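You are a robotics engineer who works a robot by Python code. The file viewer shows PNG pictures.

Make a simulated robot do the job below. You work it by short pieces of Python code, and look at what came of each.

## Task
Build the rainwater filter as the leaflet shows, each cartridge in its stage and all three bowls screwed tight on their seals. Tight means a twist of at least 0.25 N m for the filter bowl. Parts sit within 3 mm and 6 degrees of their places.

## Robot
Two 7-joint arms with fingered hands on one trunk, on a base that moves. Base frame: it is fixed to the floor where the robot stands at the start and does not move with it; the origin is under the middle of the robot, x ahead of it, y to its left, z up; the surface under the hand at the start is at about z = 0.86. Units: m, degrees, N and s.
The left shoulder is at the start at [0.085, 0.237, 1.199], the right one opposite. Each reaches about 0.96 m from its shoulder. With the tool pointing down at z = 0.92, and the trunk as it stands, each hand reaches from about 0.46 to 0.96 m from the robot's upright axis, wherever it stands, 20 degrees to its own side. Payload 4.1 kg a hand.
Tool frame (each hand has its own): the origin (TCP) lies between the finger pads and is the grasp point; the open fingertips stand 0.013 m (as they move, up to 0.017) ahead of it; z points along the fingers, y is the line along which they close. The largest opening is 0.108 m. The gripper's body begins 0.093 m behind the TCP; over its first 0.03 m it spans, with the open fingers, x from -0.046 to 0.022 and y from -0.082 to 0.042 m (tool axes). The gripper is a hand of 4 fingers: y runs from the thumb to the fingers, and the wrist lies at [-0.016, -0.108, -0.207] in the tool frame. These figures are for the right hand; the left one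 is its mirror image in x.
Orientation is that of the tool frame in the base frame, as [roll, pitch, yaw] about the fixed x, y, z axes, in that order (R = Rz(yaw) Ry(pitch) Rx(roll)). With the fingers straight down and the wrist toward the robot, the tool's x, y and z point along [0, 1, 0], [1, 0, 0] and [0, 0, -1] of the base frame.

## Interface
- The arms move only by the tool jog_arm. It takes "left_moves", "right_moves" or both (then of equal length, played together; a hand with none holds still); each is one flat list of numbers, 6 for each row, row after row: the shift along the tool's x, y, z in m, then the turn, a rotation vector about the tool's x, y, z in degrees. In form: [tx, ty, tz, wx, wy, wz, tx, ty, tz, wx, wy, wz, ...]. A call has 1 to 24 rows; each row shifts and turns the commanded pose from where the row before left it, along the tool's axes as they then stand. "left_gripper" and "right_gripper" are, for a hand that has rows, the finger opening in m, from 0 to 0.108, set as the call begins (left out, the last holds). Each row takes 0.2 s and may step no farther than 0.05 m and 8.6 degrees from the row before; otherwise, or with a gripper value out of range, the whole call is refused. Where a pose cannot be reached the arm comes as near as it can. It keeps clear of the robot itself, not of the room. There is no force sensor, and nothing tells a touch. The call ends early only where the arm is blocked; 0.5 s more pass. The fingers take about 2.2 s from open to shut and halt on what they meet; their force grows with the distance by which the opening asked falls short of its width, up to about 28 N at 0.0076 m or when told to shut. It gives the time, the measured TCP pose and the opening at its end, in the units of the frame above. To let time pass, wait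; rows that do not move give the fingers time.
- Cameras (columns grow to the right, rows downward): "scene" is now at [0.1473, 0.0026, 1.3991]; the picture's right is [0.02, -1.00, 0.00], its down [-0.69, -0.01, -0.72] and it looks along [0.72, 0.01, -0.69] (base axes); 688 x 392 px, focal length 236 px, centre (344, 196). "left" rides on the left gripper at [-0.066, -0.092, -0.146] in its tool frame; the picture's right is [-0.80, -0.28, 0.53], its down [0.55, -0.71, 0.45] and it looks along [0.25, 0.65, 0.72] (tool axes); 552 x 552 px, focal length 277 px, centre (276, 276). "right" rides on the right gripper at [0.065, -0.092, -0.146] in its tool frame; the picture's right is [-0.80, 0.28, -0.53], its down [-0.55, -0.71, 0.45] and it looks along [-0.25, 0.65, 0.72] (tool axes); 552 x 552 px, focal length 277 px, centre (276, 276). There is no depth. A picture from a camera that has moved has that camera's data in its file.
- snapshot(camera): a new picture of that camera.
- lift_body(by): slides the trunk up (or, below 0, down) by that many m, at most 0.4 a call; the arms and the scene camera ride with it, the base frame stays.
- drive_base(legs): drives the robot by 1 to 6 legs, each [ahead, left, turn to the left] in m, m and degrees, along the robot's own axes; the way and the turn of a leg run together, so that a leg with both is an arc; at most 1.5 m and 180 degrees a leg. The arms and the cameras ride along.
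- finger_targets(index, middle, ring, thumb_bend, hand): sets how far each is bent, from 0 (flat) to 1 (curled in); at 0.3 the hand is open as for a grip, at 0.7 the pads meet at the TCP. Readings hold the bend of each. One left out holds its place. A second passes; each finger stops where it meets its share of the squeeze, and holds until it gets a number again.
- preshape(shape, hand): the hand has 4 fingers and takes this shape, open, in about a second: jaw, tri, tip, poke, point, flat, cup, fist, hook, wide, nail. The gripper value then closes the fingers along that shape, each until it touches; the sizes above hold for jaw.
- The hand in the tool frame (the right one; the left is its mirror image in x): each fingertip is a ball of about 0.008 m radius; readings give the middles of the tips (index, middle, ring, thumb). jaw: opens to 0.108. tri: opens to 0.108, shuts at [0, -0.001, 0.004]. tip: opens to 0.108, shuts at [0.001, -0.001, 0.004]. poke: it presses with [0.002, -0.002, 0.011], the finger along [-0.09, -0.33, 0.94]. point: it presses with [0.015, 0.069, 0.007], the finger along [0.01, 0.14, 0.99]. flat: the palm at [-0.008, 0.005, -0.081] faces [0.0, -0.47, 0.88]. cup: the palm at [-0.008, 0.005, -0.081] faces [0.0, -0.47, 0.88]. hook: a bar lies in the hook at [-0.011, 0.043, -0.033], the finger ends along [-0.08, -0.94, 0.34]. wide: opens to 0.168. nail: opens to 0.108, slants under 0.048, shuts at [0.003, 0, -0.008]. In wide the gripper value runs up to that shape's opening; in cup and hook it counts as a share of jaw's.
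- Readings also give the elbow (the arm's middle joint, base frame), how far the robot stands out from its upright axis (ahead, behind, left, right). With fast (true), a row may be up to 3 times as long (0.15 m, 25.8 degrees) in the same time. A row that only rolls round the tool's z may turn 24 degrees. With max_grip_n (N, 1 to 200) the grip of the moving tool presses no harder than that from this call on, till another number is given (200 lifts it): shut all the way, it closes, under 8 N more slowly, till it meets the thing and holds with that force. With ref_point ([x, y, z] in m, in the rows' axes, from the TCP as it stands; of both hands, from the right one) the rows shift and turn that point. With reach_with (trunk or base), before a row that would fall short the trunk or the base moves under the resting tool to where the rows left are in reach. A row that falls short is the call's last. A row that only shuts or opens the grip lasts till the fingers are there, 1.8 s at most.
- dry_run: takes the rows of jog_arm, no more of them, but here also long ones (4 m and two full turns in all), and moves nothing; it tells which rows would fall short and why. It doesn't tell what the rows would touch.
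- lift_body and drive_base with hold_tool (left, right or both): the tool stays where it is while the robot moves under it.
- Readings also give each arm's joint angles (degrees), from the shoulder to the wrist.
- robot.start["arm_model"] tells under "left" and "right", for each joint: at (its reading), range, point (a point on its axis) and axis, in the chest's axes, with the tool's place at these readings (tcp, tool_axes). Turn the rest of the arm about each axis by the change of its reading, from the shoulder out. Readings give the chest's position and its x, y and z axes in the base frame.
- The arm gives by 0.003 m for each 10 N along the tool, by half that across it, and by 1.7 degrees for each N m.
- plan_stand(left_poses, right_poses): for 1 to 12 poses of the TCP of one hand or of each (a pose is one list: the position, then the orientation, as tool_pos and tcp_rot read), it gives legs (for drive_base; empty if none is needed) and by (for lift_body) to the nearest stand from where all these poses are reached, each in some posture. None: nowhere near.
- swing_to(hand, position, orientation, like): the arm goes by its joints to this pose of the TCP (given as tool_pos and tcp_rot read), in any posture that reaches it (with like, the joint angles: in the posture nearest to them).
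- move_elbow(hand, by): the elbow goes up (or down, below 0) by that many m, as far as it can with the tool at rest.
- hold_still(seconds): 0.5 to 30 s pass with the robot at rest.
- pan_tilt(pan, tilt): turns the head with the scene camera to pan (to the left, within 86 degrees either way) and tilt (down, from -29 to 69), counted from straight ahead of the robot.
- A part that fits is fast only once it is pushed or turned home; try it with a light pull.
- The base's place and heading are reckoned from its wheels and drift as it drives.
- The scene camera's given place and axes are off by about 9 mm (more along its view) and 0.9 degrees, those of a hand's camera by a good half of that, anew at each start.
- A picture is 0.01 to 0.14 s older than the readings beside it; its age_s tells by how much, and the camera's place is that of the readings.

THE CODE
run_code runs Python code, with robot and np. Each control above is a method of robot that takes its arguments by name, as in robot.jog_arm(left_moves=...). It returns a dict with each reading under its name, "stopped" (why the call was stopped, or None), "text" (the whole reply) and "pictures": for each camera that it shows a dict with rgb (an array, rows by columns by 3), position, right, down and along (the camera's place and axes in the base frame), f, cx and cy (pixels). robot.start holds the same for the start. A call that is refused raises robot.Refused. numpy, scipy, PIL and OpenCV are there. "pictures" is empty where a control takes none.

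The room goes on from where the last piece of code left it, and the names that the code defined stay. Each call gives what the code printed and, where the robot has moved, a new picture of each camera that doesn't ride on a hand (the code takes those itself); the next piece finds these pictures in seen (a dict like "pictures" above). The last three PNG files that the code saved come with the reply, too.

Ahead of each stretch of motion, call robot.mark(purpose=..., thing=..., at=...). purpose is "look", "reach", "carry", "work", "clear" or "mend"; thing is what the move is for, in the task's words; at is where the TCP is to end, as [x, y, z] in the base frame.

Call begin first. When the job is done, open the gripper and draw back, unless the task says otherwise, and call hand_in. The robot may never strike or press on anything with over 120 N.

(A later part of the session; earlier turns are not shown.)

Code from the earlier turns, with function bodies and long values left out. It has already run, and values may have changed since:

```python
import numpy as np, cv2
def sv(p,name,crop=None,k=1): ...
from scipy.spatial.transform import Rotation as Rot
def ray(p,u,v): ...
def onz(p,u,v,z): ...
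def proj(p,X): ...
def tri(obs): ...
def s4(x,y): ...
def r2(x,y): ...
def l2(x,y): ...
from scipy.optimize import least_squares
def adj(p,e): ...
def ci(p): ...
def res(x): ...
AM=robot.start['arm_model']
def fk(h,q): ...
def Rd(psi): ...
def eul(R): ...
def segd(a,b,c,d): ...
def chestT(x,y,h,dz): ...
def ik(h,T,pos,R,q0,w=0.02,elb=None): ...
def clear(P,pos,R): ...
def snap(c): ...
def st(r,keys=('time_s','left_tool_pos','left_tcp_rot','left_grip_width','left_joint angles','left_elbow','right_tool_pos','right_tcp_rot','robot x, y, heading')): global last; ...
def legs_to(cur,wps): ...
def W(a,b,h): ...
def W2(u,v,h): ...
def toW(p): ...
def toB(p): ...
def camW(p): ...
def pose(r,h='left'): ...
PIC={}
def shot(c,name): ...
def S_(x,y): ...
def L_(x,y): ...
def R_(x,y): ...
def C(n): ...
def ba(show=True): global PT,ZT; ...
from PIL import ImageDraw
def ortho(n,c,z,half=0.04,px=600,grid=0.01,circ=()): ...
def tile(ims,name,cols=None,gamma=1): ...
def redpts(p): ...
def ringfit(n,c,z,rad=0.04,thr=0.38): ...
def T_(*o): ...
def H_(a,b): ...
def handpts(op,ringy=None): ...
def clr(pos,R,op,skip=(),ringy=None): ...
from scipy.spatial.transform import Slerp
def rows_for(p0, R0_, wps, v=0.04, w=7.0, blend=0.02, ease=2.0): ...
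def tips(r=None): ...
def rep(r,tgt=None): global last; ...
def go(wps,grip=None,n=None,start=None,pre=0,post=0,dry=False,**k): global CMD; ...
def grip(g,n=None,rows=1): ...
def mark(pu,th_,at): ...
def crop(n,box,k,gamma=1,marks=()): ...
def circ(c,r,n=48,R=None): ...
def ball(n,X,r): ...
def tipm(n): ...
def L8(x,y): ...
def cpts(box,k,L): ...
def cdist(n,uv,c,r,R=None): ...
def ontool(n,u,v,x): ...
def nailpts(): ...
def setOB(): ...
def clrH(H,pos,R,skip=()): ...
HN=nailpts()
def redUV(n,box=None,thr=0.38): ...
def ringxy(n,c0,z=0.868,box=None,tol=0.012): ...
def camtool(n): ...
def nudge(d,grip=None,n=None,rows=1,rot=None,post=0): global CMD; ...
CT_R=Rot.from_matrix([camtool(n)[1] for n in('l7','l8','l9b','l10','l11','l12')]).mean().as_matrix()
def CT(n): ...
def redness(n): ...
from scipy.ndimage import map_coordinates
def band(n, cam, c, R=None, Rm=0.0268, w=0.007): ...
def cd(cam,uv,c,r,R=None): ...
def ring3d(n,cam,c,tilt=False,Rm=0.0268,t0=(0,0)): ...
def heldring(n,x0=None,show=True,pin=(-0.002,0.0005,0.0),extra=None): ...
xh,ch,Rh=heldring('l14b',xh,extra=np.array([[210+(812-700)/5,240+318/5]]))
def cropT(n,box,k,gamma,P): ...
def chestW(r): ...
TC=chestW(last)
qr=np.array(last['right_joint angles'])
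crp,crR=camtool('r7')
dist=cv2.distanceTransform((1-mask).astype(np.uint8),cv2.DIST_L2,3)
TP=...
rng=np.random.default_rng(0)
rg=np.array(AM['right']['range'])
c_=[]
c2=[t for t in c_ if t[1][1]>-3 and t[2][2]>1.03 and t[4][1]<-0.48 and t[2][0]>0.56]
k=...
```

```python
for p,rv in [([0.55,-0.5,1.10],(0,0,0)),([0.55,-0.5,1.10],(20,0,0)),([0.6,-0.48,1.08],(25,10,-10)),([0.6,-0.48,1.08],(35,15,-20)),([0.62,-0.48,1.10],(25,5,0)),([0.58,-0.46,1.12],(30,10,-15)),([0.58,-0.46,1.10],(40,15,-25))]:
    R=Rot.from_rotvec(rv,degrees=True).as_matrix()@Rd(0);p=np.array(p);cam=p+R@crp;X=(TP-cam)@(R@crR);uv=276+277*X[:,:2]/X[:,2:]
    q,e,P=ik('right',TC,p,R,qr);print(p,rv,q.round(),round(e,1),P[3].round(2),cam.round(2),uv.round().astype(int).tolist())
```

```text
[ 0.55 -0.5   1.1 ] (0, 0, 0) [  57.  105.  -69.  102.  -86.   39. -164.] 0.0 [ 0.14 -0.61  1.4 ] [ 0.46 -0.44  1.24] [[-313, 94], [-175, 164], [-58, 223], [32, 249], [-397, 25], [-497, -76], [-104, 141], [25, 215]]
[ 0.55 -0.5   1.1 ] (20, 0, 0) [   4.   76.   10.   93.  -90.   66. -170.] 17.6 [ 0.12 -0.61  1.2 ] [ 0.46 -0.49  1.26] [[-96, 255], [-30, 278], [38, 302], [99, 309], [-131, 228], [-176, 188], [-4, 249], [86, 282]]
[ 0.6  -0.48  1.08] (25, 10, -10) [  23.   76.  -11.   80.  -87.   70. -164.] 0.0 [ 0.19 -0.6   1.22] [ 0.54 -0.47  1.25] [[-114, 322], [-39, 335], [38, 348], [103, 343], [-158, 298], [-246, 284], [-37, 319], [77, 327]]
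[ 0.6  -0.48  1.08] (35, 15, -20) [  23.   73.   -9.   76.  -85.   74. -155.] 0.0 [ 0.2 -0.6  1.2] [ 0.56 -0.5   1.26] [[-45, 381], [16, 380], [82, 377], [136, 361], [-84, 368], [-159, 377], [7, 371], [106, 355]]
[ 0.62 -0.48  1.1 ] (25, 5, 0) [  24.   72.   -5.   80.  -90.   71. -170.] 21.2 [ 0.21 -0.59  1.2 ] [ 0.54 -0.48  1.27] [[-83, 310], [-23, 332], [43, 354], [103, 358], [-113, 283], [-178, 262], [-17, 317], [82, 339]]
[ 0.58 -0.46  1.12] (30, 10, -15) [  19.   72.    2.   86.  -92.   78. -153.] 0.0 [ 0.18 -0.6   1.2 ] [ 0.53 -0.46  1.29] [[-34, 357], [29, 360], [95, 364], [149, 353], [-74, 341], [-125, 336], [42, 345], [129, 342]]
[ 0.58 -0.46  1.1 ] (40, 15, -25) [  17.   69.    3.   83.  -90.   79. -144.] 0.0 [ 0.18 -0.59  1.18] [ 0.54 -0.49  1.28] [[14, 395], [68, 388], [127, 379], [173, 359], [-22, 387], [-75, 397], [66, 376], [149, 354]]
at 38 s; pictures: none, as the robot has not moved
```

```python
from scipy.optimize import minimize
def park(q,full=False):
    p,R,P,_=fk('right',q);p=TC[0]@p+TC[1];R=TC[0]@R;P=P@TC[0].T+TC[1];cam=p+R@crp;X=(TP-cam)@(R@crR);uv=276+277*X[:,:2]/np.maximum(X[:,2:],0.05)
    h=lambda v:np.sum(np.maximum(v,0)**2)
    c=np.linalg.norm(TP[1]-cam)+0.3*(cam[2]-1)+0.001*np.degrees(Rot.from_matrix(R@Rd(0).T).magnitude())
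    c+=1e-3*(h(20-uv)+h(uv-532))+1e3*(h(p[1]+0.45)+h(1.0-p[2])+h(cam[1]+0.47)+h(1.1-P[3,2]))+1e-2*(h(rg[:,0]+12-q)+h(q-rg[:,1]+12)+h(22-q[5]))
    u=np.clip(uv,0,551).astype(int);c+=1e-3*h(15-dist[u[:,1],u[:,0]])
    return (p,R,cam,P,uv) if full else c
s_=minimize(park,[17,69,3,83,-90,79,-144.],method='Powell');pk=park(s_.x,True)
print(s_.fun,s_.x.round(),pk[0],Rot.from_matrix(pk[1]@Rd(0).T).as_rotvec(degrees=True),pk[2],pk[3][[3,5]],pk[4].round())
```

```text
0.6435566116224087 [  21.   54.   16.   73.  -97.  103. -160.] [ 0.5448 -0.4494  1.0695] [ 44.7543  27.5686 -11.2483] [ 0.5377 -0.5082  1.242 ] [[ 0.2209 -0.5435  1.0996]
 [ 0.5154 -0.6093  1.2378]] [[ 86. 292.]
 [124. 295.]
 [170. 298.]
 [211. 288.]
 [ 63. 280.]
 [ 20. 276.]
 [115. 281.]
 [186. 277.]]
at 38 s; pictures: none, as the robot has not moved
```

```python
def level(nt,psi):
    nt=np.array(nt)/np.linalg.norm(nt);ax=np.cross(nt,[0,0,1]);a=np.arcsin(np.linalg.norm(ax))
    return Rd(psi)@Rot.from_rotvec(ax/max(np.linalg.norm(ax),1e-9)*a).as_matrix()
seat={1:np.array([0.580,-0.2144]),2:np.array([0.5757,-0.1235]),3:np.array([0.573,-0.0353])};ZS=0.896
R=level(Rh[:,2],-15);tg=np.array([*seat[1],0.945])-R@ch
pl,Rl=pose(last);pr,Rr=pose(last,'right')
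rl=rows_for(pl,Rl,[(np.array([0.555,0.15,0.955]),Rd(30)),(tg,R)],v=0.033,w=6)
Rp=Rot.from_rotvec([44,25,-11],degrees=True).as_matrix()@Rd(0);pp=np.array([0.55,-0.46,1.075])
rr=rows_for(pr,Rr,[(pp,Rp)],v=0.033,w=6)
print(len(rl),len(rr));N=max(len(rl),len(rr));pad=lambda a:np.vstack([a,np.zeros((N-len(a),6))])
fl=lambda a:[float(x) for x in a.ravel()]
d=robot.dry_run(left_moves=fl(pad(rl)),right_moves=fl(pad(rr)));print(d['text'])
if 'every row is in reach' in d['text'] and 'short' not in d['text']:
    mark('carry','seal ring',tg-[0,0,0.03])
    r=robot.jog_arm(left_moves=fl(pad(rl)),right_moves=fl(pad(rr)));CMD=(tg,R);rep(r,CMD);print(pose(r,'right')[0],r['right_joint angles'],tips())
    shot('left','l15');shot('right','r15');sv(PIC['l15'],'l.png',None,2);sv(PIC['r15'],'r.png',None,2)
```

```text
15 14
every row is in reach
left fingertips at the last pose, as now bent (base frame): [[0.714, 0.422, 0.957], [0.717, 0.394, 1.003], [0.714, 0.375, 1.006], [0.726, 0.418, 0.957]]
right fingertips at the last pose, as now bent (base frame): [[0.68, 0.664, 1.053], [0.686, 0.677, 1.04], [0.691, 0.692, 1.031], [0.794, 0.67, 1.098]]
t 41.8 stop None p [ 0.5546 -0.2083  0.9471] rpy [179.7  15.7  75.2] grip 0.0 q [52.9, 7.8, -69.2, 99.2, 19.0, -78.2, 82.6] elb [0.393 0.216 1.065] err [ 0.8  0.2 -1.7] [0.15 0.2  0.21]
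[ 0.551  -0.4595  1.0768] [25.1, 85.4, -33.6, 76.6, -52.0, 67.3, -170.2] [[-0.0033  0.0065 -0.0079]
 [ 0.0086 -0.0028 -0.061 ]
 [ 0.0275 -0.0055 -0.0693]
 [-0.003  -0.0058 -0.0077]]
at 42 s; pictures: scene, l.png, r.png
```

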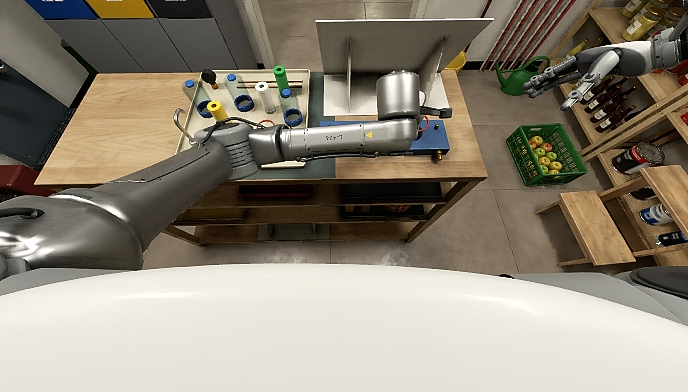

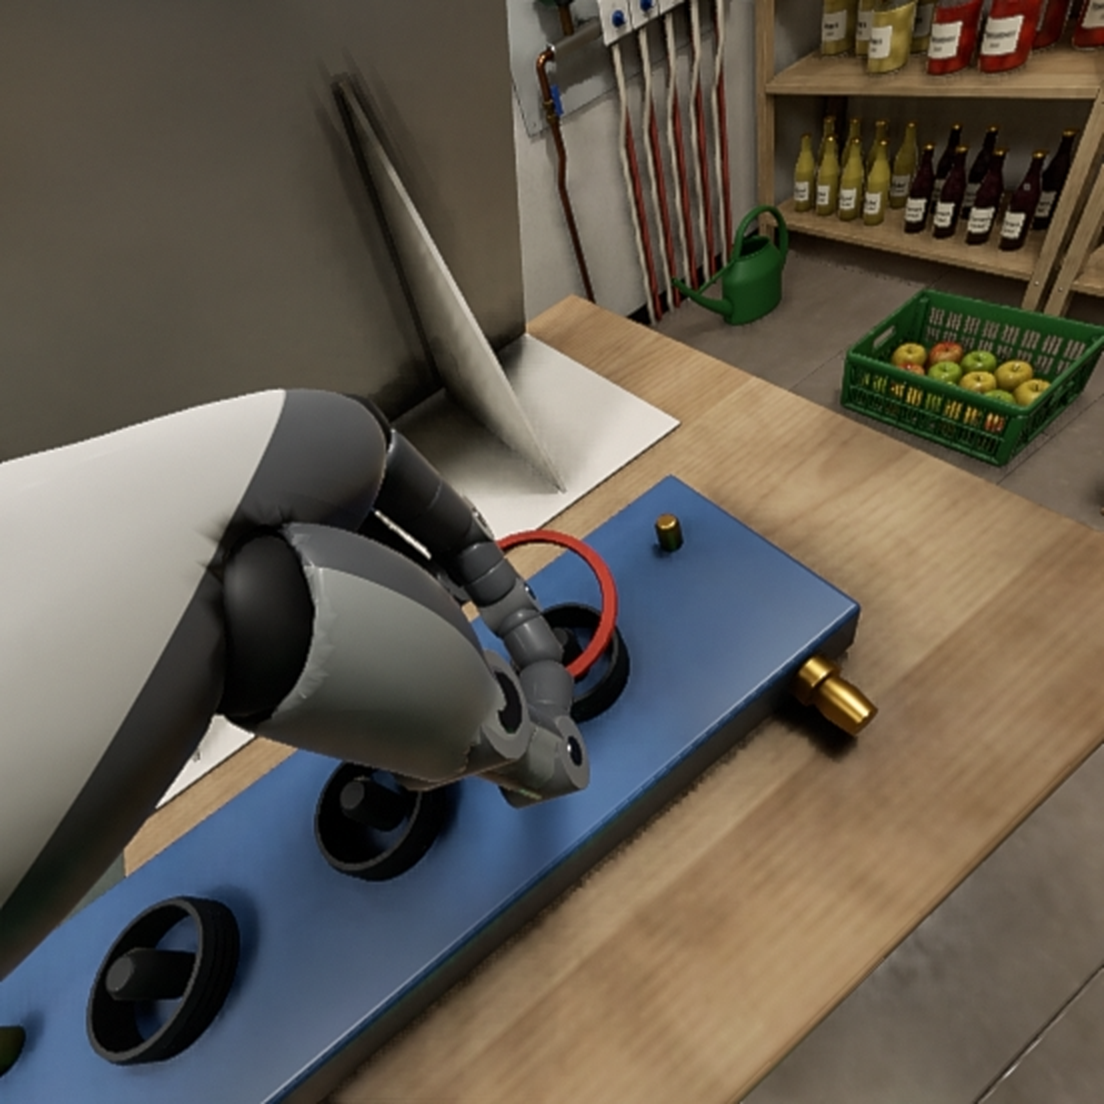

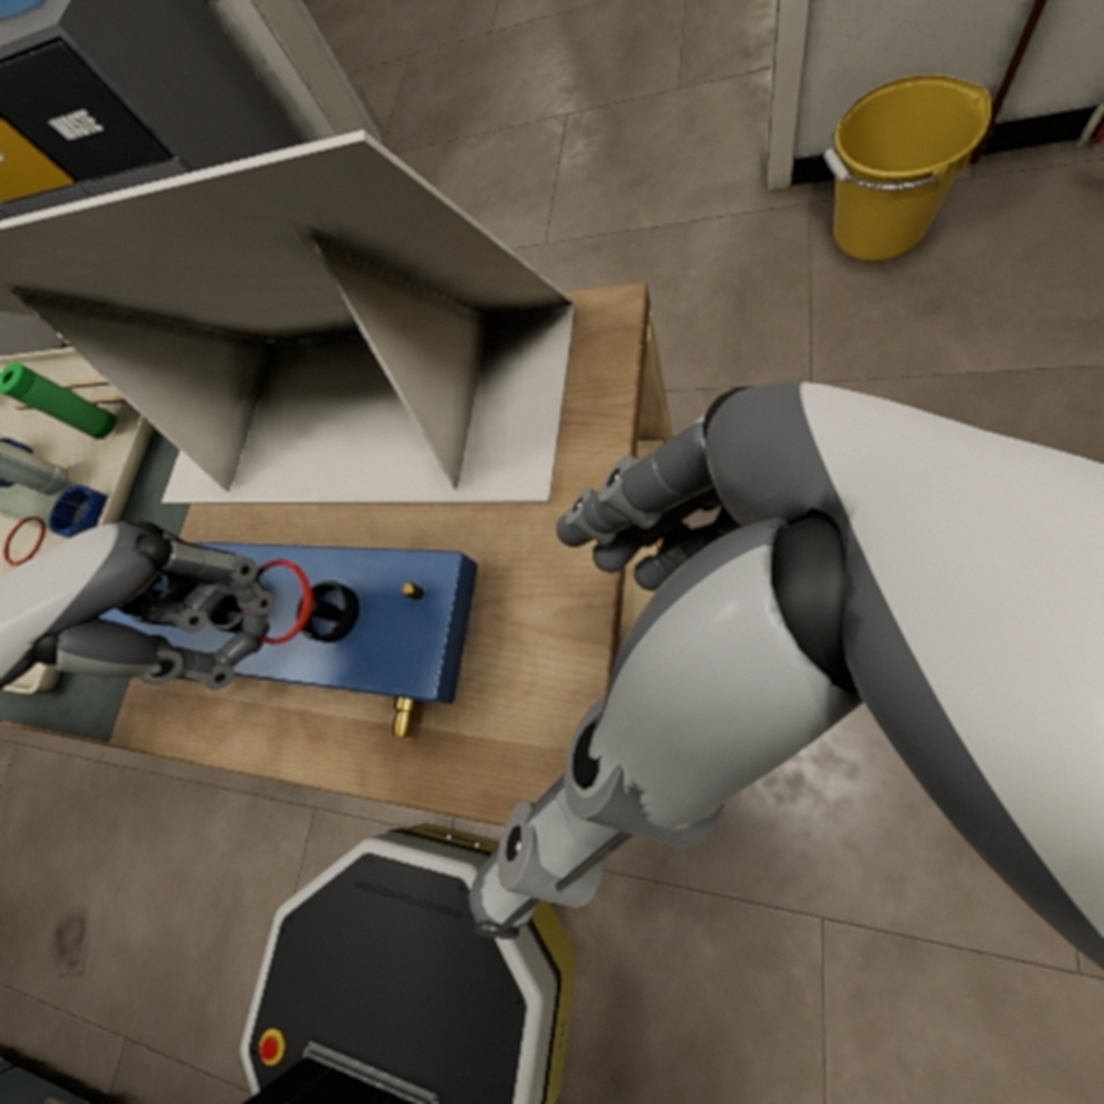

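```python
from scipy.spatial import ConvexHull
def hull2(cam,P):
    q=proj(cam,P);return q[ConvexHull(q).vertices]
def resample(h,step=2.0):
    h=np.vstack([h,h[:1]]);s=np.r_[0,np.cumsum(np.linalg.norm(np.diff(h,axis=0),axis=1))];t=np.arange(0,s[-1],step)
    q=np.stack([np.interp(t,s,h[:,0]),np.interp(t,s,h[:,1])],1);d=np.roll(q,-1,0)-np.roll(q,1,0);d/=np.linalg.norm(d,axis=1)[:,None]
    return q,np.stack([d[:,1],-d[:,0]],1)
def hdist(h,uv):
    d=np.roll(h,-1,0)-h;L=np.linalg.norm(d,axis=1);nn=np.stack([d[:,1],-d[:,0]],1)/L[:,None]
    return ((uv[:,None]-h[None])*nn[None]).sum(-1).max(1)
def edges(n,h,inside,outside,W=5):
    # points where a colour class 'inside' meets a class 'outside', along the outline's normals
    G=PIC[n]['rgb'].astype(np.float32);q,nn=resample(h);s=np.arange(-W-2,W+2.01,0.25);out=[]
    for a,b in zip(q,nn):
        uv=a+s[:,None]*b-0.5
        if uv.min()<0 or uv[:,0].max()>G.shape[1]-1 or uv[:,1].max()>G.shape[0]-1: continue
        g=np.stack([map_coordinates(G[...,k],[uv[:,1],uv[:,0]],order=1) for k in range(3)],1)
        I=inside(g);O=outside(g);dg=np.linalg.norm(g[4:]-g[:-4],axis=1);best=None
        for i in range(8,len(s)-8):
            if I[i-7] and O[i+7] and (best is None or dg[i-2]>dg[best-2]): best=i
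        if best is None or dg[best-2]<8: continue
        ci,co=g[best-7],g[best+7];f=(g[best-7:best+8]-ci)@(co-ci)/max((co-ci)@(co-ci),1)
        j=np.nonzero(f>0.5)[0]
        if not len(j) or j[0]==0: continue
        j=j[0];out.append(a+b*(s[best-7+j-1]+0.25*(0.5-f[j-1])/(f[j]-f[j-1])))
    return np.array(out).reshape(-1,2)
blue=lambda g:(g[:,2]>g[:,0]*1.35+6)&(g[:,2]>35)
dark=lambda g:(g.max(1)<62)&(g[:,2]<g[:,0]*1.35+8)
def cyl(c,r,z0,z1,R=None,n=48):
    if R is None: return np.vstack([circ([c[0],c[1],z0],r,n),circ([c[0],c[1],z1],r,n)])
    return np.vstack([circ(c+R[:,2]*z0,r,n,R),circ(c+R[:,2]*z1,r,n,R)])
def fit(views,model,x0,inside,outside,W=(6,3),prior=None,scale=0.001,label=''):
    x=np.array(x0,float)
    for w in W:
        Ed=[(cam,edges(n,hull2(cam,model(x)),inside,outside,w)) for n,cam in views]
        def f(x):
            r=[hdist(hull2(cam,model(x)),e) for cam,e in Ed if len(e)]
            return np.concatenate(r+([prior(x)] if prior else []))
        s=least_squares(f,x,x_scale=scale,loss='cauchy',f_scale=0.5,diff_step=None);x=s.x
    print(label,x,[len(e) for _,e in Ed],'med',np.median(abs(s.fun)).round(2));return x,Ed
def showfit(n,cam,Ps,Ed=None,pad=25,size=700,gamma=0.6):
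    q=np.vstack([proj(cam,P) for P in Ps]);c=(q.min(0)+q.max(0))/2;h=int((q.max(0)-q.min(0)).max()/2+pad);box=(int(c[0])-h,int(c[1])-h,int(c[0])+h,int(c[1])+h);k=size/2/h
    im=crop(n,box,k,gamma);d=ImageDraw.Draw(im)
    for u,v in (q-box[:2])*k: d.ellipse([u-1,v-1,u+1,v+1],fill=(0,255,255))
    if Ed is not None:
        for u,v in (Ed-box[:2])*k: d.ellipse([u-1,v-1,u+1,v+1],fill=(255,255,0))
    return im
ims=[]
for k in(1,2,3):
    x,Ed=fit([('l15',C('l15'))],lambda x:cyl(x,0.022,ZS,ZS+0.016),seat[k],dark,blue,label='seat%d'%k);ims.append(showfit('l15',C('l15'),[cyl(x,0.022,ZS,ZS+0.016),circ([*x,ZS+0.0267],0.0045,12)],Ed[0][1],size=500))
    if k==1: s1=x
    if k>1: fit([('l15',C('l15'))],lambda x:cyl(x,0.022,x[2],x[2]+0.016),[*x,ZS],dark,blue,label=' free z')
fit([('l8',C('l8'))],lambda x:cyl(x,0.022,ZS,ZS+0.016),seat[3],dark,blue,label='l8 seat3')
fit([('l8',C('l8')),('l15',C('l15'))],lambda x:cyl(x,x[3],x[2],x[2]+x[4]),[*seat[3],ZS,0.022,0.016],dark,blue,label='both seat3')
x,Ed=fit([('r15',C('r15'))],lambda x:cyl(x,0.022,ZS,ZS+0.016),seat[1],dark,blue,label='r15 seat1')
xh,ch,Rh=heldring('l15',xh)
p,R=pose(last);cw=p+R@ch;print('ring world',cw,R@Rh[:,2])
ims.append(showfit('r15',C('r15'),[cyl(x,0.022,ZS,ZS+0.016),circ(cw,0.0268,40,R@Rh)],size=500,pad=10));ims.append(showfit('l15',CT('l15'),[circ(ch,0.0268,40,Rh)],size=500,pad=10))
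tile(ims,'o.png',3)
```

```text
seat1 [ 0.5791 -0.2157] [53] med 0.29
seat2 [ 0.576  -0.1264] [64] med 0.22
 free z [ 0.5759 -0.1265  0.8961] [64] med 0.22
seat3 [ 0.5733 -0.0379] [121] med 0.46
 free z [ 0.5721 -0.0398  0.8982] [122] med 0.28
l8 seat3 [ 0.5731 -0.0352] [100] med 0.47
both seat3 [ 0.5745 -0.0364  0.8952  0.0231  0.014 ] [103, 123] med 0.22
r15 seat1 [ 0.5813 -0.2155] [26] med 0.15
l15 pinch [-0.0019 -0.0026  0.0004] rot [-8.9 15.4 -1.9] centre [-0.0016  0.0238 -0.0038] normal [0.2672 0.1491 0.952 ] 44 rms 0.19
ring world [ 0.5775 -0.2148  0.9513] [ 0.149  -0.0395 -0.9881]
at 42 s; pictures: o.png
```

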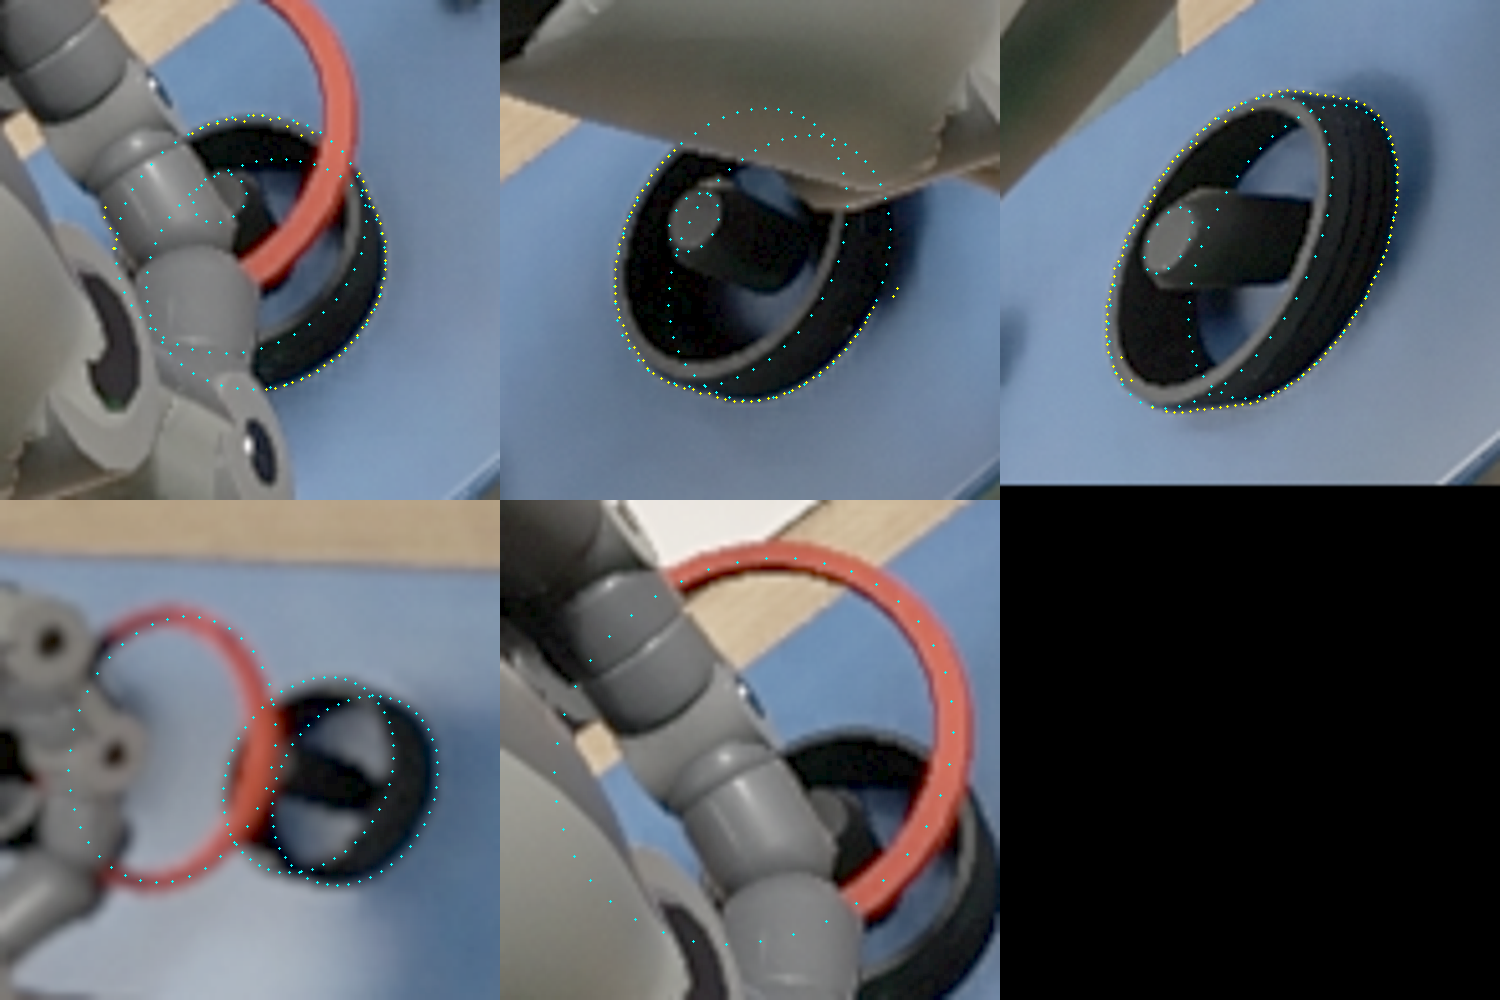

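```python
ZS=0.8955;RC=0.023;HC=0.0142
def shifted(cam,d):
    q=dict(cam);q['position']=cam['position']+np.r_[d,0][:3];return q
def seatfit(n,k,W=(6,3)): return fit([(n,C(n))],lambda x:cyl(x,RC,ZS,ZS+HC),seat[k],dark,blue,W=W,label='%s seat%d'%(n,k))[0]
def ringW(views,c,nrm=(0,0),Rm=0.0268,pinch=None):
    x=np.r_[c,nrm];RR=lambda x:Rot.from_rotvec([x[3],x[4],0]).as_matrix()
    for it in range(3):
        Bs=[(cam,band2(n,cam,x[:3],RR(x))) for n,cam in views]
        s=least_squares(lambda x:np.concatenate([cd(cam,B,x[:3],Rm,RR(x)) for cam,B in Bs if len(B)]+[x[3:]*0.5]),x,x_scale=[.001,.001,.001,.02,.02],loss='soft_l1',f_scale=0.4);x=s.x
    print('ring centre',x[:3],'tilt',np.degrees(x[3:]).round(1),[len(B) for _,B in Bs],'rms',s.fun.std().round(2));return x[:3],RR(x)
def band2(n,cam,c,R,Rm=0.0268,w=0.007):
    q=proj(cam,circ(c,Rm,120,R));t=np.roll(q,-1,0)-np.roll(q,1,0);t/=np.linalg.norm(t,axis=1)[:,None];nn=np.stack([t[:,1],-t[:,0]],1)
    W=max(w*cam['f']/((np.array(c)-cam['position'])@cam['along']),6);s=np.linspace(-W,W,81);a_=PIC[n]['rgb'].astype(np.float32);Rr=(a_[...,0]-a_[...,1]);out=[]
    for a,b in zip(q,nn):
        uv=a+s[:,None]*b-0.5;g=map_coordinates(Rr,[uv[:,1],uv[:,0]],order=1);mx=g.max()
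        if mx<45 or g[0]>0.4*mx or g[-1]>0.4*mx: continue
        i=g.argmax();l=np.nonzero(g[:i]<0.5*(mx+g[0]))[0][-1];r=i+np.nonzero(g[i:]<0.5*(mx+g[-1]))[0][0]
        out.append([*(a+b*(s[l]+s[r])/2),s[r]-s[l]])
    out=np.array(out).reshape(-1,3)
    return out[out[:,2]>0.7*np.median(out[:,2])][:,:2] if len(out) else out[:,:2]
sl_=seatfit('l15',1);sr_=seatfit('r15',1);seatfit('l15',2);seatfit('l15',3)
cR=shifted(C('r15'),sl_-sr_)
cw,Rw=ringW([('l15',C('l15')),('r15',cR)],cw,(0,-0.1))
p,R=pose(last);print('in tool',R.T@(cw-p),R.T@-Rw[:,2],'offset to seat',cw[:2]-sl_)
tile([showfit('r15',cR,[cyl(sl_,RC,ZS,ZS+HC),circ(cw,0.0268,40,Rw)],pad=10),showfit('l15',C('l15'),[cyl(sl_,RC,ZS,ZS+HC),circ(cw,0.0268,40,Rw)],pad=10)],'o.png')
```

```text
l15 seat1 [ 0.5803 -0.2153] [51] med 0.23
r15 seat1 [ 0.581  -0.2139] [27] med 0.11
l15 seat2 [ 0.5773 -0.1263] [66] med 0.16
l15 seat3 [ 0.5743 -0.0367] [124] med 0.24
ring centre [ 0.5759 -0.2131  0.9536] tilt [  2.1 -10.2] [48, 67] rms 0.17
in tool [-0.001   0.0219 -0.0063] [0.3445 0.1574 0.9255] offset to seat [-0.0043  0.0022]
at 42 s; pictures: o.png
```

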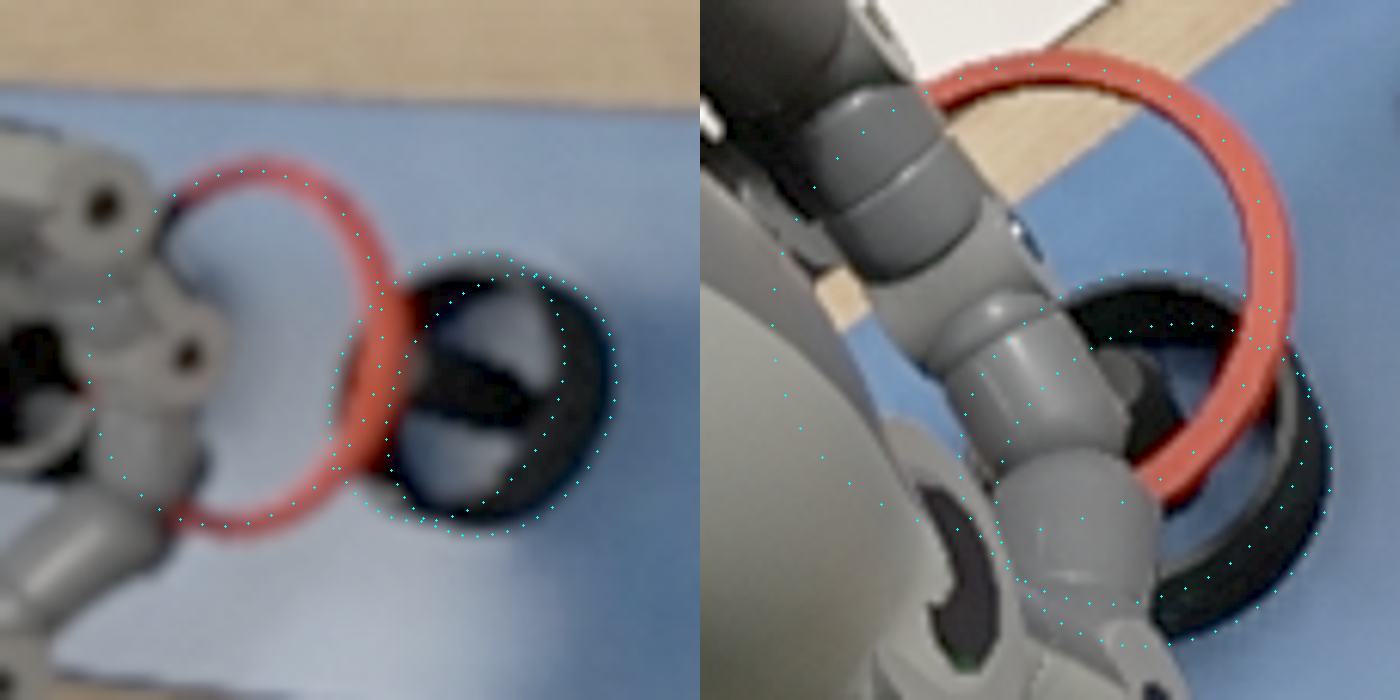

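```python
def about(c,d,rot):
    # shift the held point c by d and turn about it; returns the TCP shift
    p,R=pose(last);Q=Rot.from_rotvec(np.radians(rot)).as_matrix();return c+d+Q@(p-c)-p
seat[1]=sl_;seat[2]=np.array([0.5773,-0.1260]);seat[3]=np.array([0.5744,-0.0365])
cw0=cw+np.array([0.0008,0.0003,-0.001]);rot=np.array([-2,6,0.])
nudge(about(cw0,np.r_[seat[1],0.9215]-cw0,rot),rot=rot,rows=4)
shot('left','l16');shot('right','r16')
def check_ring(k,nl,nr,c,t=(0,0)):
    global cw,Rw,sl_
    sl_=seatfit(nl,k,(4,2.5));sr_=seatfit(nr,k,(4,2.5));cR=shifted(C(nr),sl_-sr_)
    cw,Rw=ringW([(nl,C(nl)),(nr,cR)],c,t);p,R=pose(last);print('in tool',R.T@(cw-p),'offset to seat',((cw[:2]-sl_)*1000).round(1))
    tile([showfit(nr,cR,[cyl(sl_,RC,ZS,ZS+HC),circ(cw,0.0268,40,Rw)],pad=10),showfit(nl,C(nl),[cyl(sl_,RC,ZS,ZS+HC),circ(cw,0.0268,40,Rw)],pad=10)],'o.png')
check_ring(1,'l16','r16',np.r_[seat[1],0.9215],(0,-0.07));seatfit('l16',2);seatfit('l16',3)
```

```text
t 43.1 stop None p [ 0.557  -0.2104  0.9176] rpy [-174.9   18.9   76.9] grip 0.0 q [51.2, 7.4, -67.6, 94.8, 23.7, -73.7, 80.7] elb [0.385 0.212 1.058] err [ 0.2  0.7 -2.3] [ 0.31 -0.02  0.28]
moved [  2.4  -2.2 -29.5] tips [-0.0033  0.0065 -0.0079 -0.003  -0.0058 -0.0077]
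l16 seat1 [ 0.5794 -0.2149] [40] med 0.19
r16 seat1 [ 0.5811 -0.2137] [21] med 0.09
ring centre [ 0.5795 -0.2156  0.9201] tilt [-0.5  0.5] [58, 71] rms 0.26
in tool [-0.0007  0.0228 -0.0044] offset to seat [ 0.1 -0.6]
l16 seat2 [ 0.5768 -0.126 ] [71] med 0.15
l16 seat3 [ 0.5738 -0.0367] [54] med 0.14
at 43 s; pictures: scene, o.png
```

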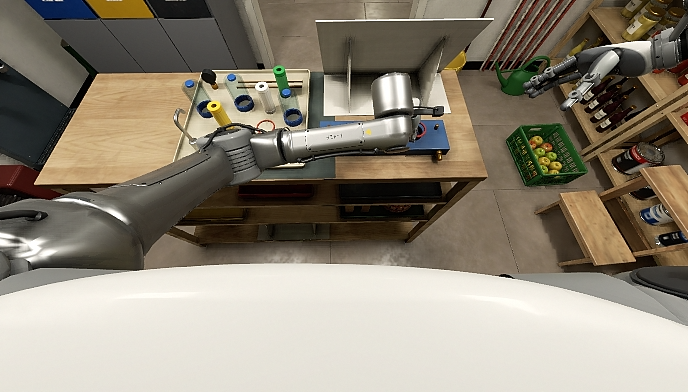

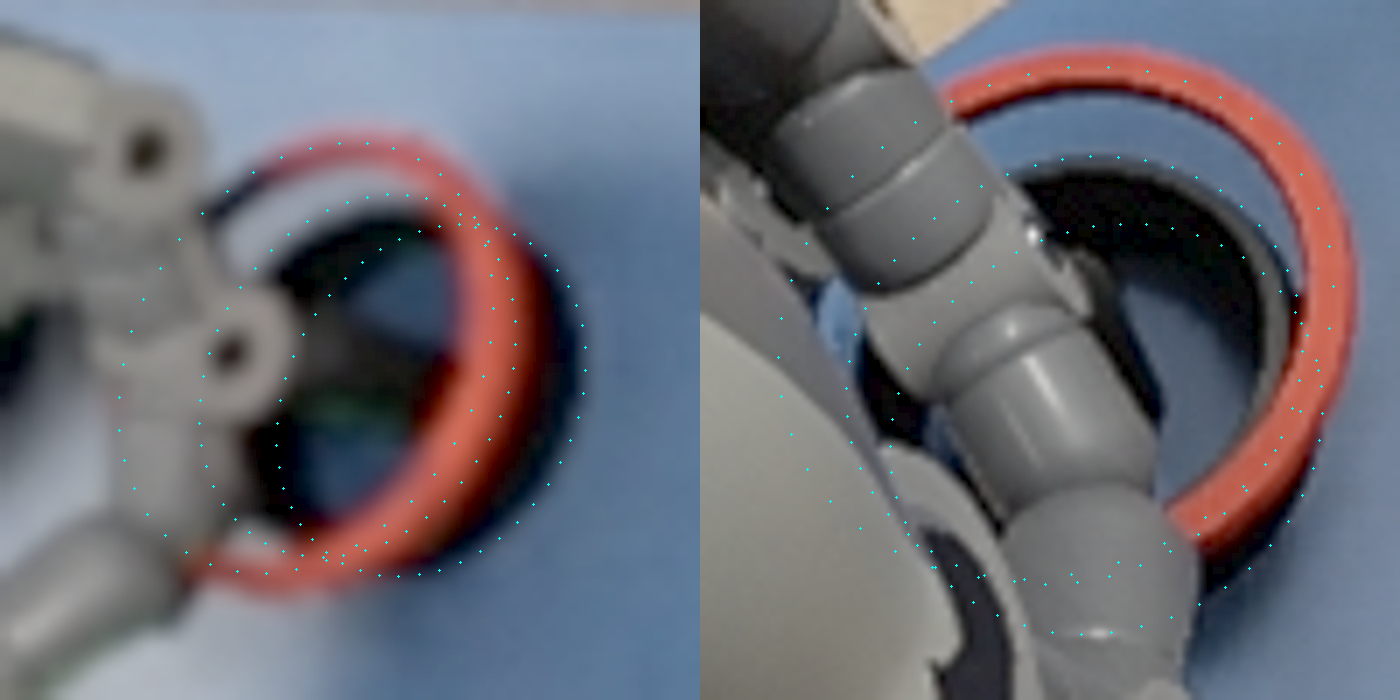

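```python
nudge(np.array([-0.0003,0.0004,-0.002]))
mark('clear','seal ring',pose(last)[0]+[0,0,0.04])
grip(0.009)
shot('left','l17');shot('right','r17')
tile([crop('r17',(120,270,200,350),8.75,0.6),crop('l17',(225,255,345,375),5.8,0.6)],'o.png')
```

```text
t 43.8 stop None p [ 0.559  -0.2098  0.9154] rpy [-174.9   18.9   76.9] grip 0.0 q [51.1, 7.3, -67.7, 94.6, 23.5, -73.4, 80.7] elb [0.384 0.215 1.055] err [ 2.4  1.  -2.5] [ 0.31 -0.02  0.28]
moved [ 2.   0.7 -2.2] tips [-0.0033  0.0065 -0.0079 -0.003  -0.0058 -0.0077]
t 45.3 stop None p [ 0.5571 -0.2096  0.9175] rpy [-175.1   19.1   76.9] grip 0.0112 q [51.0, 7.4, -67.7, 94.8, 23.4, -73.5, 80.8] elb [0.384 0.215 1.055] err [ 0.5  1.1 -0.4] [ 0.08 -0.16  0.34]
[[-0.0014  0.0134 -0.0082]
 [ 0.0081 -0.0019 -0.0526]
 [ 0.0264 -0.0075 -0.06  ]
 [-0.0009 -0.0133 -0.0095]] [0.72, 0.94, 0.95, 0.3]
at 45 s; pictures: scene, o.png
```

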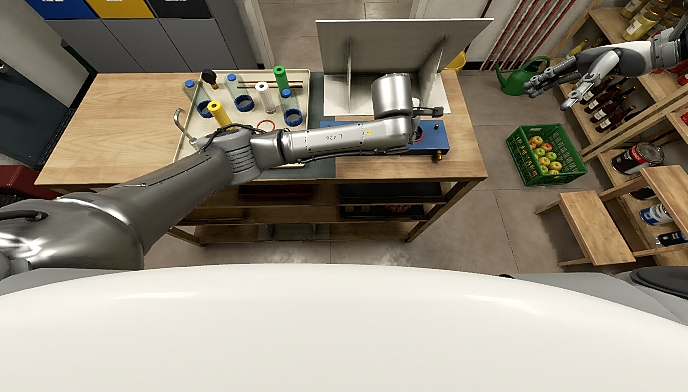

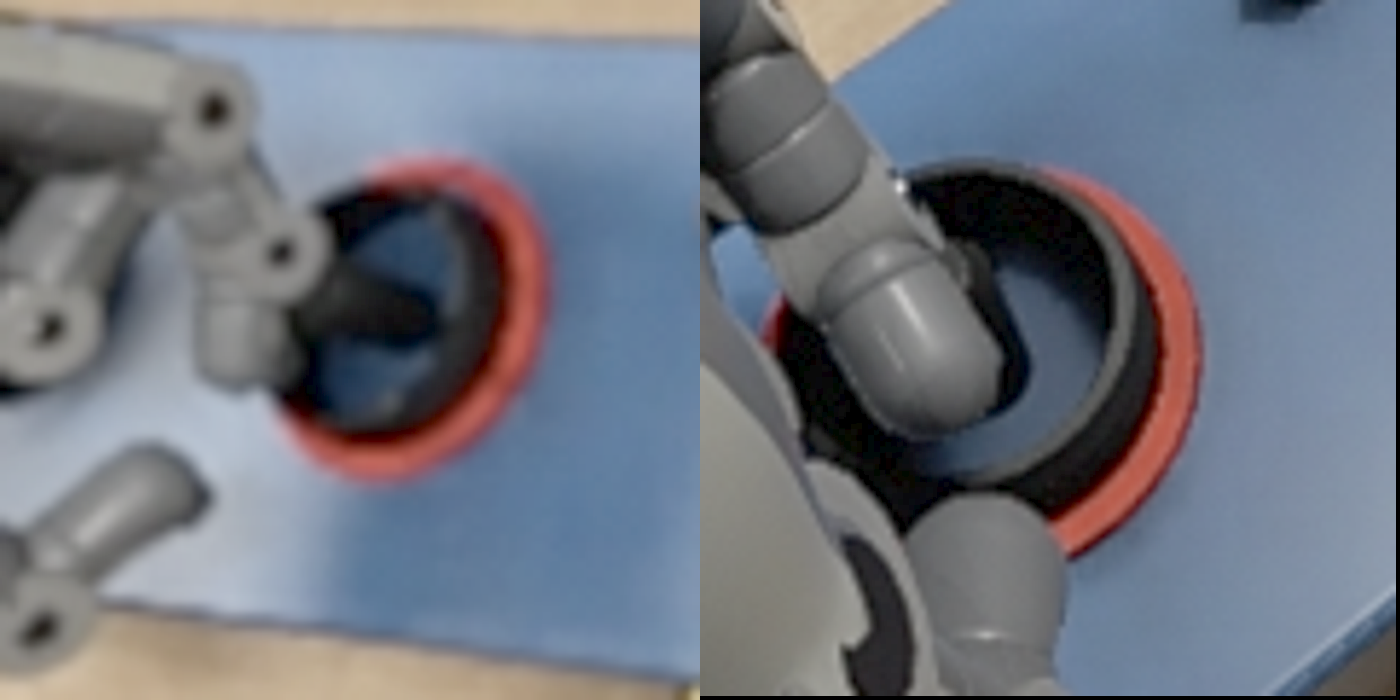

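```python
rgl=np.array(AM['left']['range'])
def fkW(q,TC_=None):
    T=TC_ or TC;p,R,P,A=fk('left',q);return T[0]@p+T[1],T[0]@R,P@T[0].T+T[1],A@T[0].T
def track(q,p1,R1,n=12,null=None):
    q=np.array(q,float);p0,R0_,_,_=fkW(q);sl=Slerp([0,1],Rot.from_matrix([R0_,R1]))
    for t in np.linspace(0,1,n+1)[1:]:
        pt=p0+(p1-p0)*t;Rt=sl([t])[0].as_matrix()
        for it in range(4):
            p,R,P,A=fkW(q);J=np.vstack([np.cross(A,p-P).T,A.T]);e=np.r_[pt-p,Rot.from_matrix(Rt@R.T).as_rotvec()]
            q+=np.degrees(J.T@np.linalg.solve(J@J.T+1e-6*np.eye(6),e))
    return q
def armpts(q):
    p,R,P,A=fkW(q);S=[]
    fe=P[4]+A[4]*((P[5]-P[4])@A[4]);a6=(P[5]-fe)/np.linalg.norm(P[5]-fe)
    def cap(a,ra,b,rb,n=8):
        for t in np.linspace(0,1,n): S.append([*(a*(1-t)+b*t),ra*(1-t)+rb*t])
    cap(P[3],0.065,P[4],0.055);cap(P[4],0.05,fe,0.045);cap(fe,0.048,P[5]+0.015*a6,0.05);cap(P[5],0.045,p+R@[0.016,-0.06,-0.143],0.035)
    return np.array(S)
def armclr(q,skip=('rim',)): return clrH(armpts(q),np.zeros(3),np.eye(3),skip)
q11=PIC['l12']['read']['left_joint angles'];print(track(q11,*PIC['l15']['pose']).round(),PIC['l15']['read']['left_joint angles'])
print(track(PIC['l7']['read']['left_joint angles'],*PIC['l8']['pose']).round(),PIC['l8']['read']['left_joint angles'])
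ql=last['left_joint angles'];ring={2:np.array([0.6217,0.2368]),3:np.array([0.5437,0.3728])}
for k,pss in((2,(-50,-45,50,55)),(3,(40,50,60,70))):
  for ps in pss:
    R=Rd(ps);tg=np.r_[ring[k],0.8645]-R@[-0.002,0.0267,0]
    q=track(ql,tg,R);print(k,ps,q.round(),fkW(q)[2][3].round(2),armclr(q),clrH(HN,tg,R))
    q,e,P=ik('left',TC,tg,R,q,elb=1.12);print('    elbow up',q.round(),round(e,1),P[3].round(2),armclr(q))
```

```text
[ 47.   3. -63.  97.  15. -81.  74.] [52.9, 7.8, -69.2, 99.2, 19.0, -78.2, 82.6]
[ 34.  42. -48. 132.  24. -92.  61.] [35.7, 43.9, -50.6, 133.4, 24.6, -91.9, 63.8]
2 -50 [ 49.  66. -77. 107.  63. -30.   9.] [0.3  0.54 1.21] (22, 'yellow') (12, 'yellow')
    elbow up [ 33.  58. -50. 107.  63. -46.  -2.] 0.0 [0.26 0.53 1.13] (22, 'yellow')
2 -45 [ 46.  65. -74. 109.  55. -32.  19.] [0.29 0.55 1.2 ] (27, 'yellow') (16, 'yellow')
    elbow up [ 32.  58. -52. 108.  57. -45.   7.] 0.0 [0.26 0.53 1.13] (27, 'yellow')
2 50 [  34.   33.  -55.  105.   12. -107.  107.] [0.31 0.41 1.03] (32, 'black') (10, 'black')
    elbow up [  48.   43.  -74.  109.   27. -102.  125.] 0.0 [0.36 0.44 1.11] (32, 'black')
2 55 [  34.   31.  -54.  103.   11. -111.  110.] [0.31 0.39 1.03] (38, 'black') (14, 'black')
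    elbow up [  48.   42.  -74.  107.   29. -104.  129.] 0.0 [0.36 0.43 1.11] (38, 'black')
3 40 [ 19.  58. -51. 123.  13. -90. 101.] [0.19 0.54 1.09] (67, 'black') (6, 'tapb')
    elbow up [ 23.  62. -58. 123.  15. -88. 107.] 0.0 [0.21 0.55 1.12] (67, 'black')
3 50 [ 19.  53. -49. 121.  13. -99. 106.] [0.2  0.52 1.07] (53, 'black') (11, 'tapb')
    elbow up [ 28.  60. -61. 122.  18. -96. 116.] 0.0 [0.23 0.54 1.12] (53, 'black')
3 60 [  20.   48.  -47.  118.   13. -107.  111.] [0.22 0.5  1.05] (40, 'black') (15, 'tapb')
    elbow up [  31.   58.  -63.  120.   23. -102.  125.] 0.0 [0.25 0.53 1.11] (40, 'black')
3 70 [  21.   43.  -44.  115.   13. -114.  116.] [0.23 0.47 1.03] (29, 'black') (21, 'tapb')
    elbow up [  34.   55.  -64.  118.   28. -108.  134.] 0.0 [0.27 0.52 1.11] (29, 'black')
at 45 s; pictures: none, as the robot has not moved
```

```python
def pathclr(wps,H,start=None,skip=(),**k):
    p,R=start or CMD;q=last['left_joint angles'];rows=rows_for(p,R,wps,**k);b=(999,None);ba_=(999,None)
    for r in rows:
        for h in (0.5,0.5):
            pass
        p2=p+R@r[:3];R2=R@Rot.from_rotvec(r[3:],degrees=True).as_matrix()
        for pp,RR in(((p+p2)/2,R),(p2,R2)):
            c=clrH(H,pp,RR,skip)
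            if c[0]<b[0]: b=(*c,pp.round(3))
        p,R=p2,R2;q=track(q,p,R,2);c=armclr(q,('rim',)+tuple(skip))
        if c[0]<ba_[0]: ba_=(*c,p.round(3))
    print('rows',len(rows),'hand',b,'arm',ba_,'q',q.round());return min(b[0],ba_[0])
def run(wps,H,skip=(),minc=6,grip=None,n=None,**k):
    if pathclr(wps,H,skip=skip,**k)<minc: raise RuntimeError('too close')
    rows=rows_for(*CMD,wps,**k);t=robot.dry_run(left_moves=fl(rows[:24]))['text']
    if 'every row is in reach' not in t: raise RuntimeError(t)
    return go(wps,grip=grip,n=n,start=CMD,**k)
R=Rd(-47);tg=np.r_[ring[2],0.882]-R@[-0.002,0.0267,0]
wps=[(CMD[0]+[0,0,0.035],CMD[1]),(np.array([0.57,-0.05,1.0]),Rd(-30)),(np.array([*tg[:2],1.02]),R),(tg,R)]
mark('reach','second seal ring',tg-[0,0,0.018])
run(wps,HN,grip=0.015,v=[0.025,0.045,0.045,0.03])
shot('left','l18');shot('right','r18')
x=ring3d('l18',CT('l18'),[-0.002,0.0267,0.017])
tile([crop('l18',(150,200,400,450),2.8,0.7),crop('r18',(120,270,200,350),8.75,0.6)],'o.png')
cw,Rw=ringW([('r18',C('r18'))],[*seat[1],ZS+0.0015])
```

```text
rows 19 hand (23, 'white', array([0.605, 0.258, 0.911])) arm (39, 'yellow', array([0.605, 0.258, 0.882])) q [ 39.  63. -60. 110.  61. -41.   8.]
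t 49.5 stop None p [0.6034 0.2588 0.8806] rpy [-179.9    0.    43.5] grip 0.0155 q [39.0, 64.1, -61.1, 110.7, 59.3, -39.7, 10.2] elb [0.272 0.55  1.174] err [-1.6  1.1 -1.4] [0.07 0.07 0.5 ]
l18 centre [0.0014 0.0315 0.0151] tilt [-0.  0.] 60 rms 0.47 w 0.0037
ring centre [ 0.5828 -0.2074  0.8924] tilt [ 2.6 -0.1] [81] rms 0.07
at 50 s; pictures: scene, o.png
```

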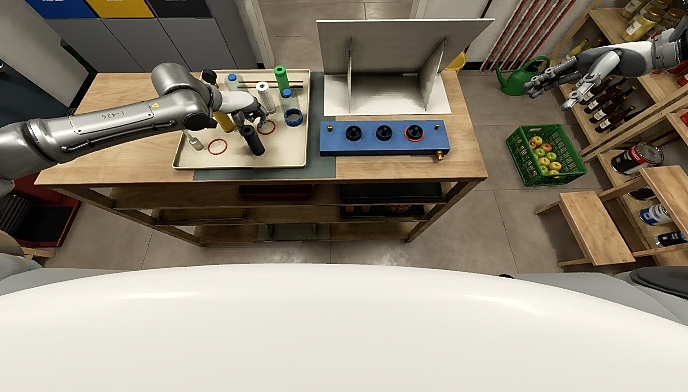

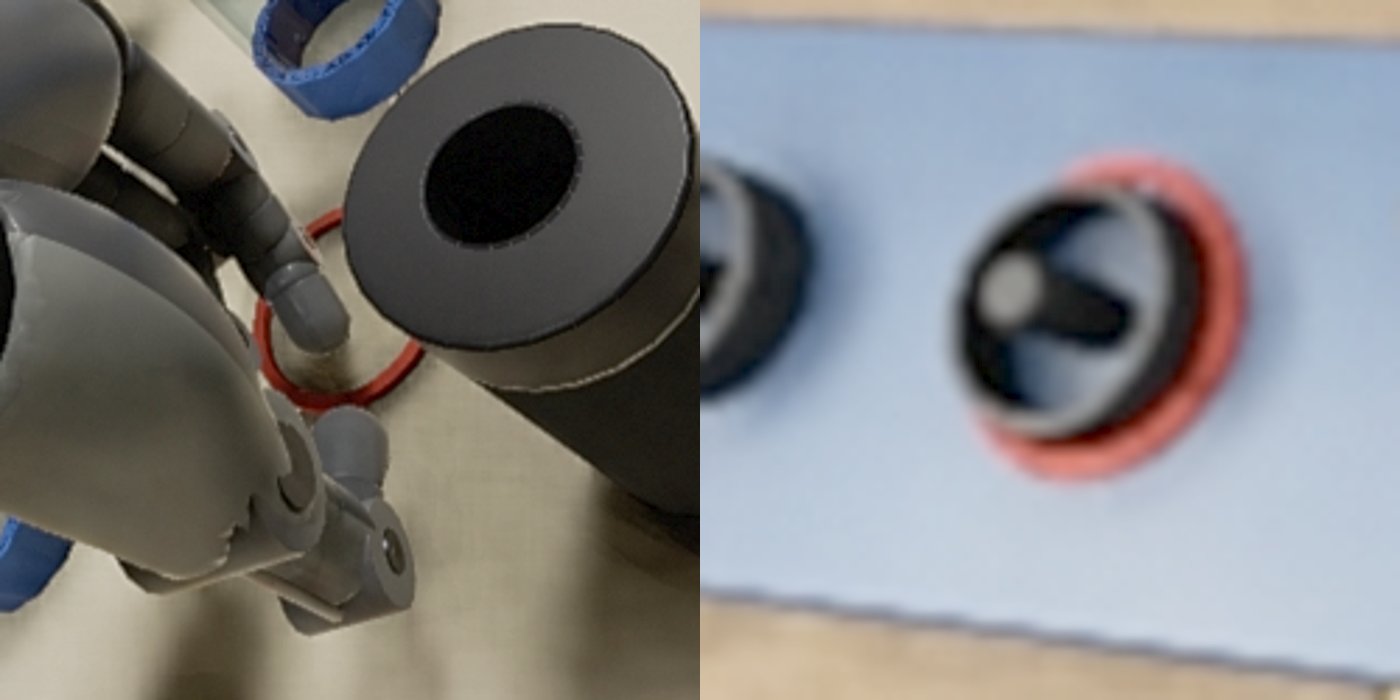

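```python
def ringT(n,c,z=None):
    cam=CT(n);x=np.array(c,float)
    for it in range(3):
        B=band2(n,cam,x,None)
        s=least_squares(lambda x:np.r_[cd(cam,B,x,0.0268),(x[2]-c[2])/0.001],x,x_scale=.001,loss='soft_l1',f_scale=0.4);x=s.x
    print(n,'ring in tool',x,len(B),s.fun.std().round(2));return x
x=ringT('l18',[0.001,0.031,0.016])
tile([showfit('l18',CT('l18'),[circ(x,0.0268,60)]+[ball_ for ball_ in [circ(t,0.008,24,Rot.from_matrix(CT_R).as_matrix()) for t in tips()[[0,3]]]],pad=10)],'o.png')
```

```text
l18 ring in tool [0.0019 0.0321 0.0149] 42 0.4
at 50 s; pictures: o.png
```

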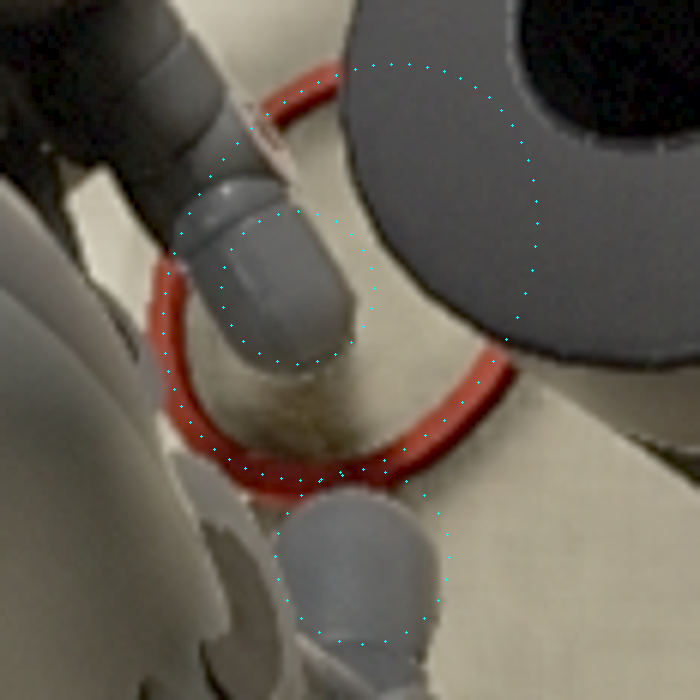

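```python
Rl=pose(last)[1]
nudge(Rl@np.array([x[0]+0.0025,x[1]-0.0268,0.0165]),rows=3)
shot('left','l19');x=ringT('l19',[-0.002,0.0268,0.0005])
tile([showfit('l19',CT('l19'),[circ(x,0.0268,60)],pad=10)],'o.png')
```

```text
t 50.6 stop None p [0.6101 0.2567 0.8659] rpy [179.9   0.   43.3] grip 0.0159 q [38.8, 62.2, -61.7, 107.9, 59.0, -38.7, 8.9] elb [0.277 0.542 1.161] err [-1.7 -0.2  0.4] [-0.07 -0.07  0.3 ]
moved [  6.7  -2.1 -14.7] tips [-0.0025  0.0151 -0.0089 -0.0006 -0.0159 -0.0089]
l19 ring in tool [-0.0004  0.0265  0.0003] 31 0.35
at 51 s; pictures: scene, o.png
```

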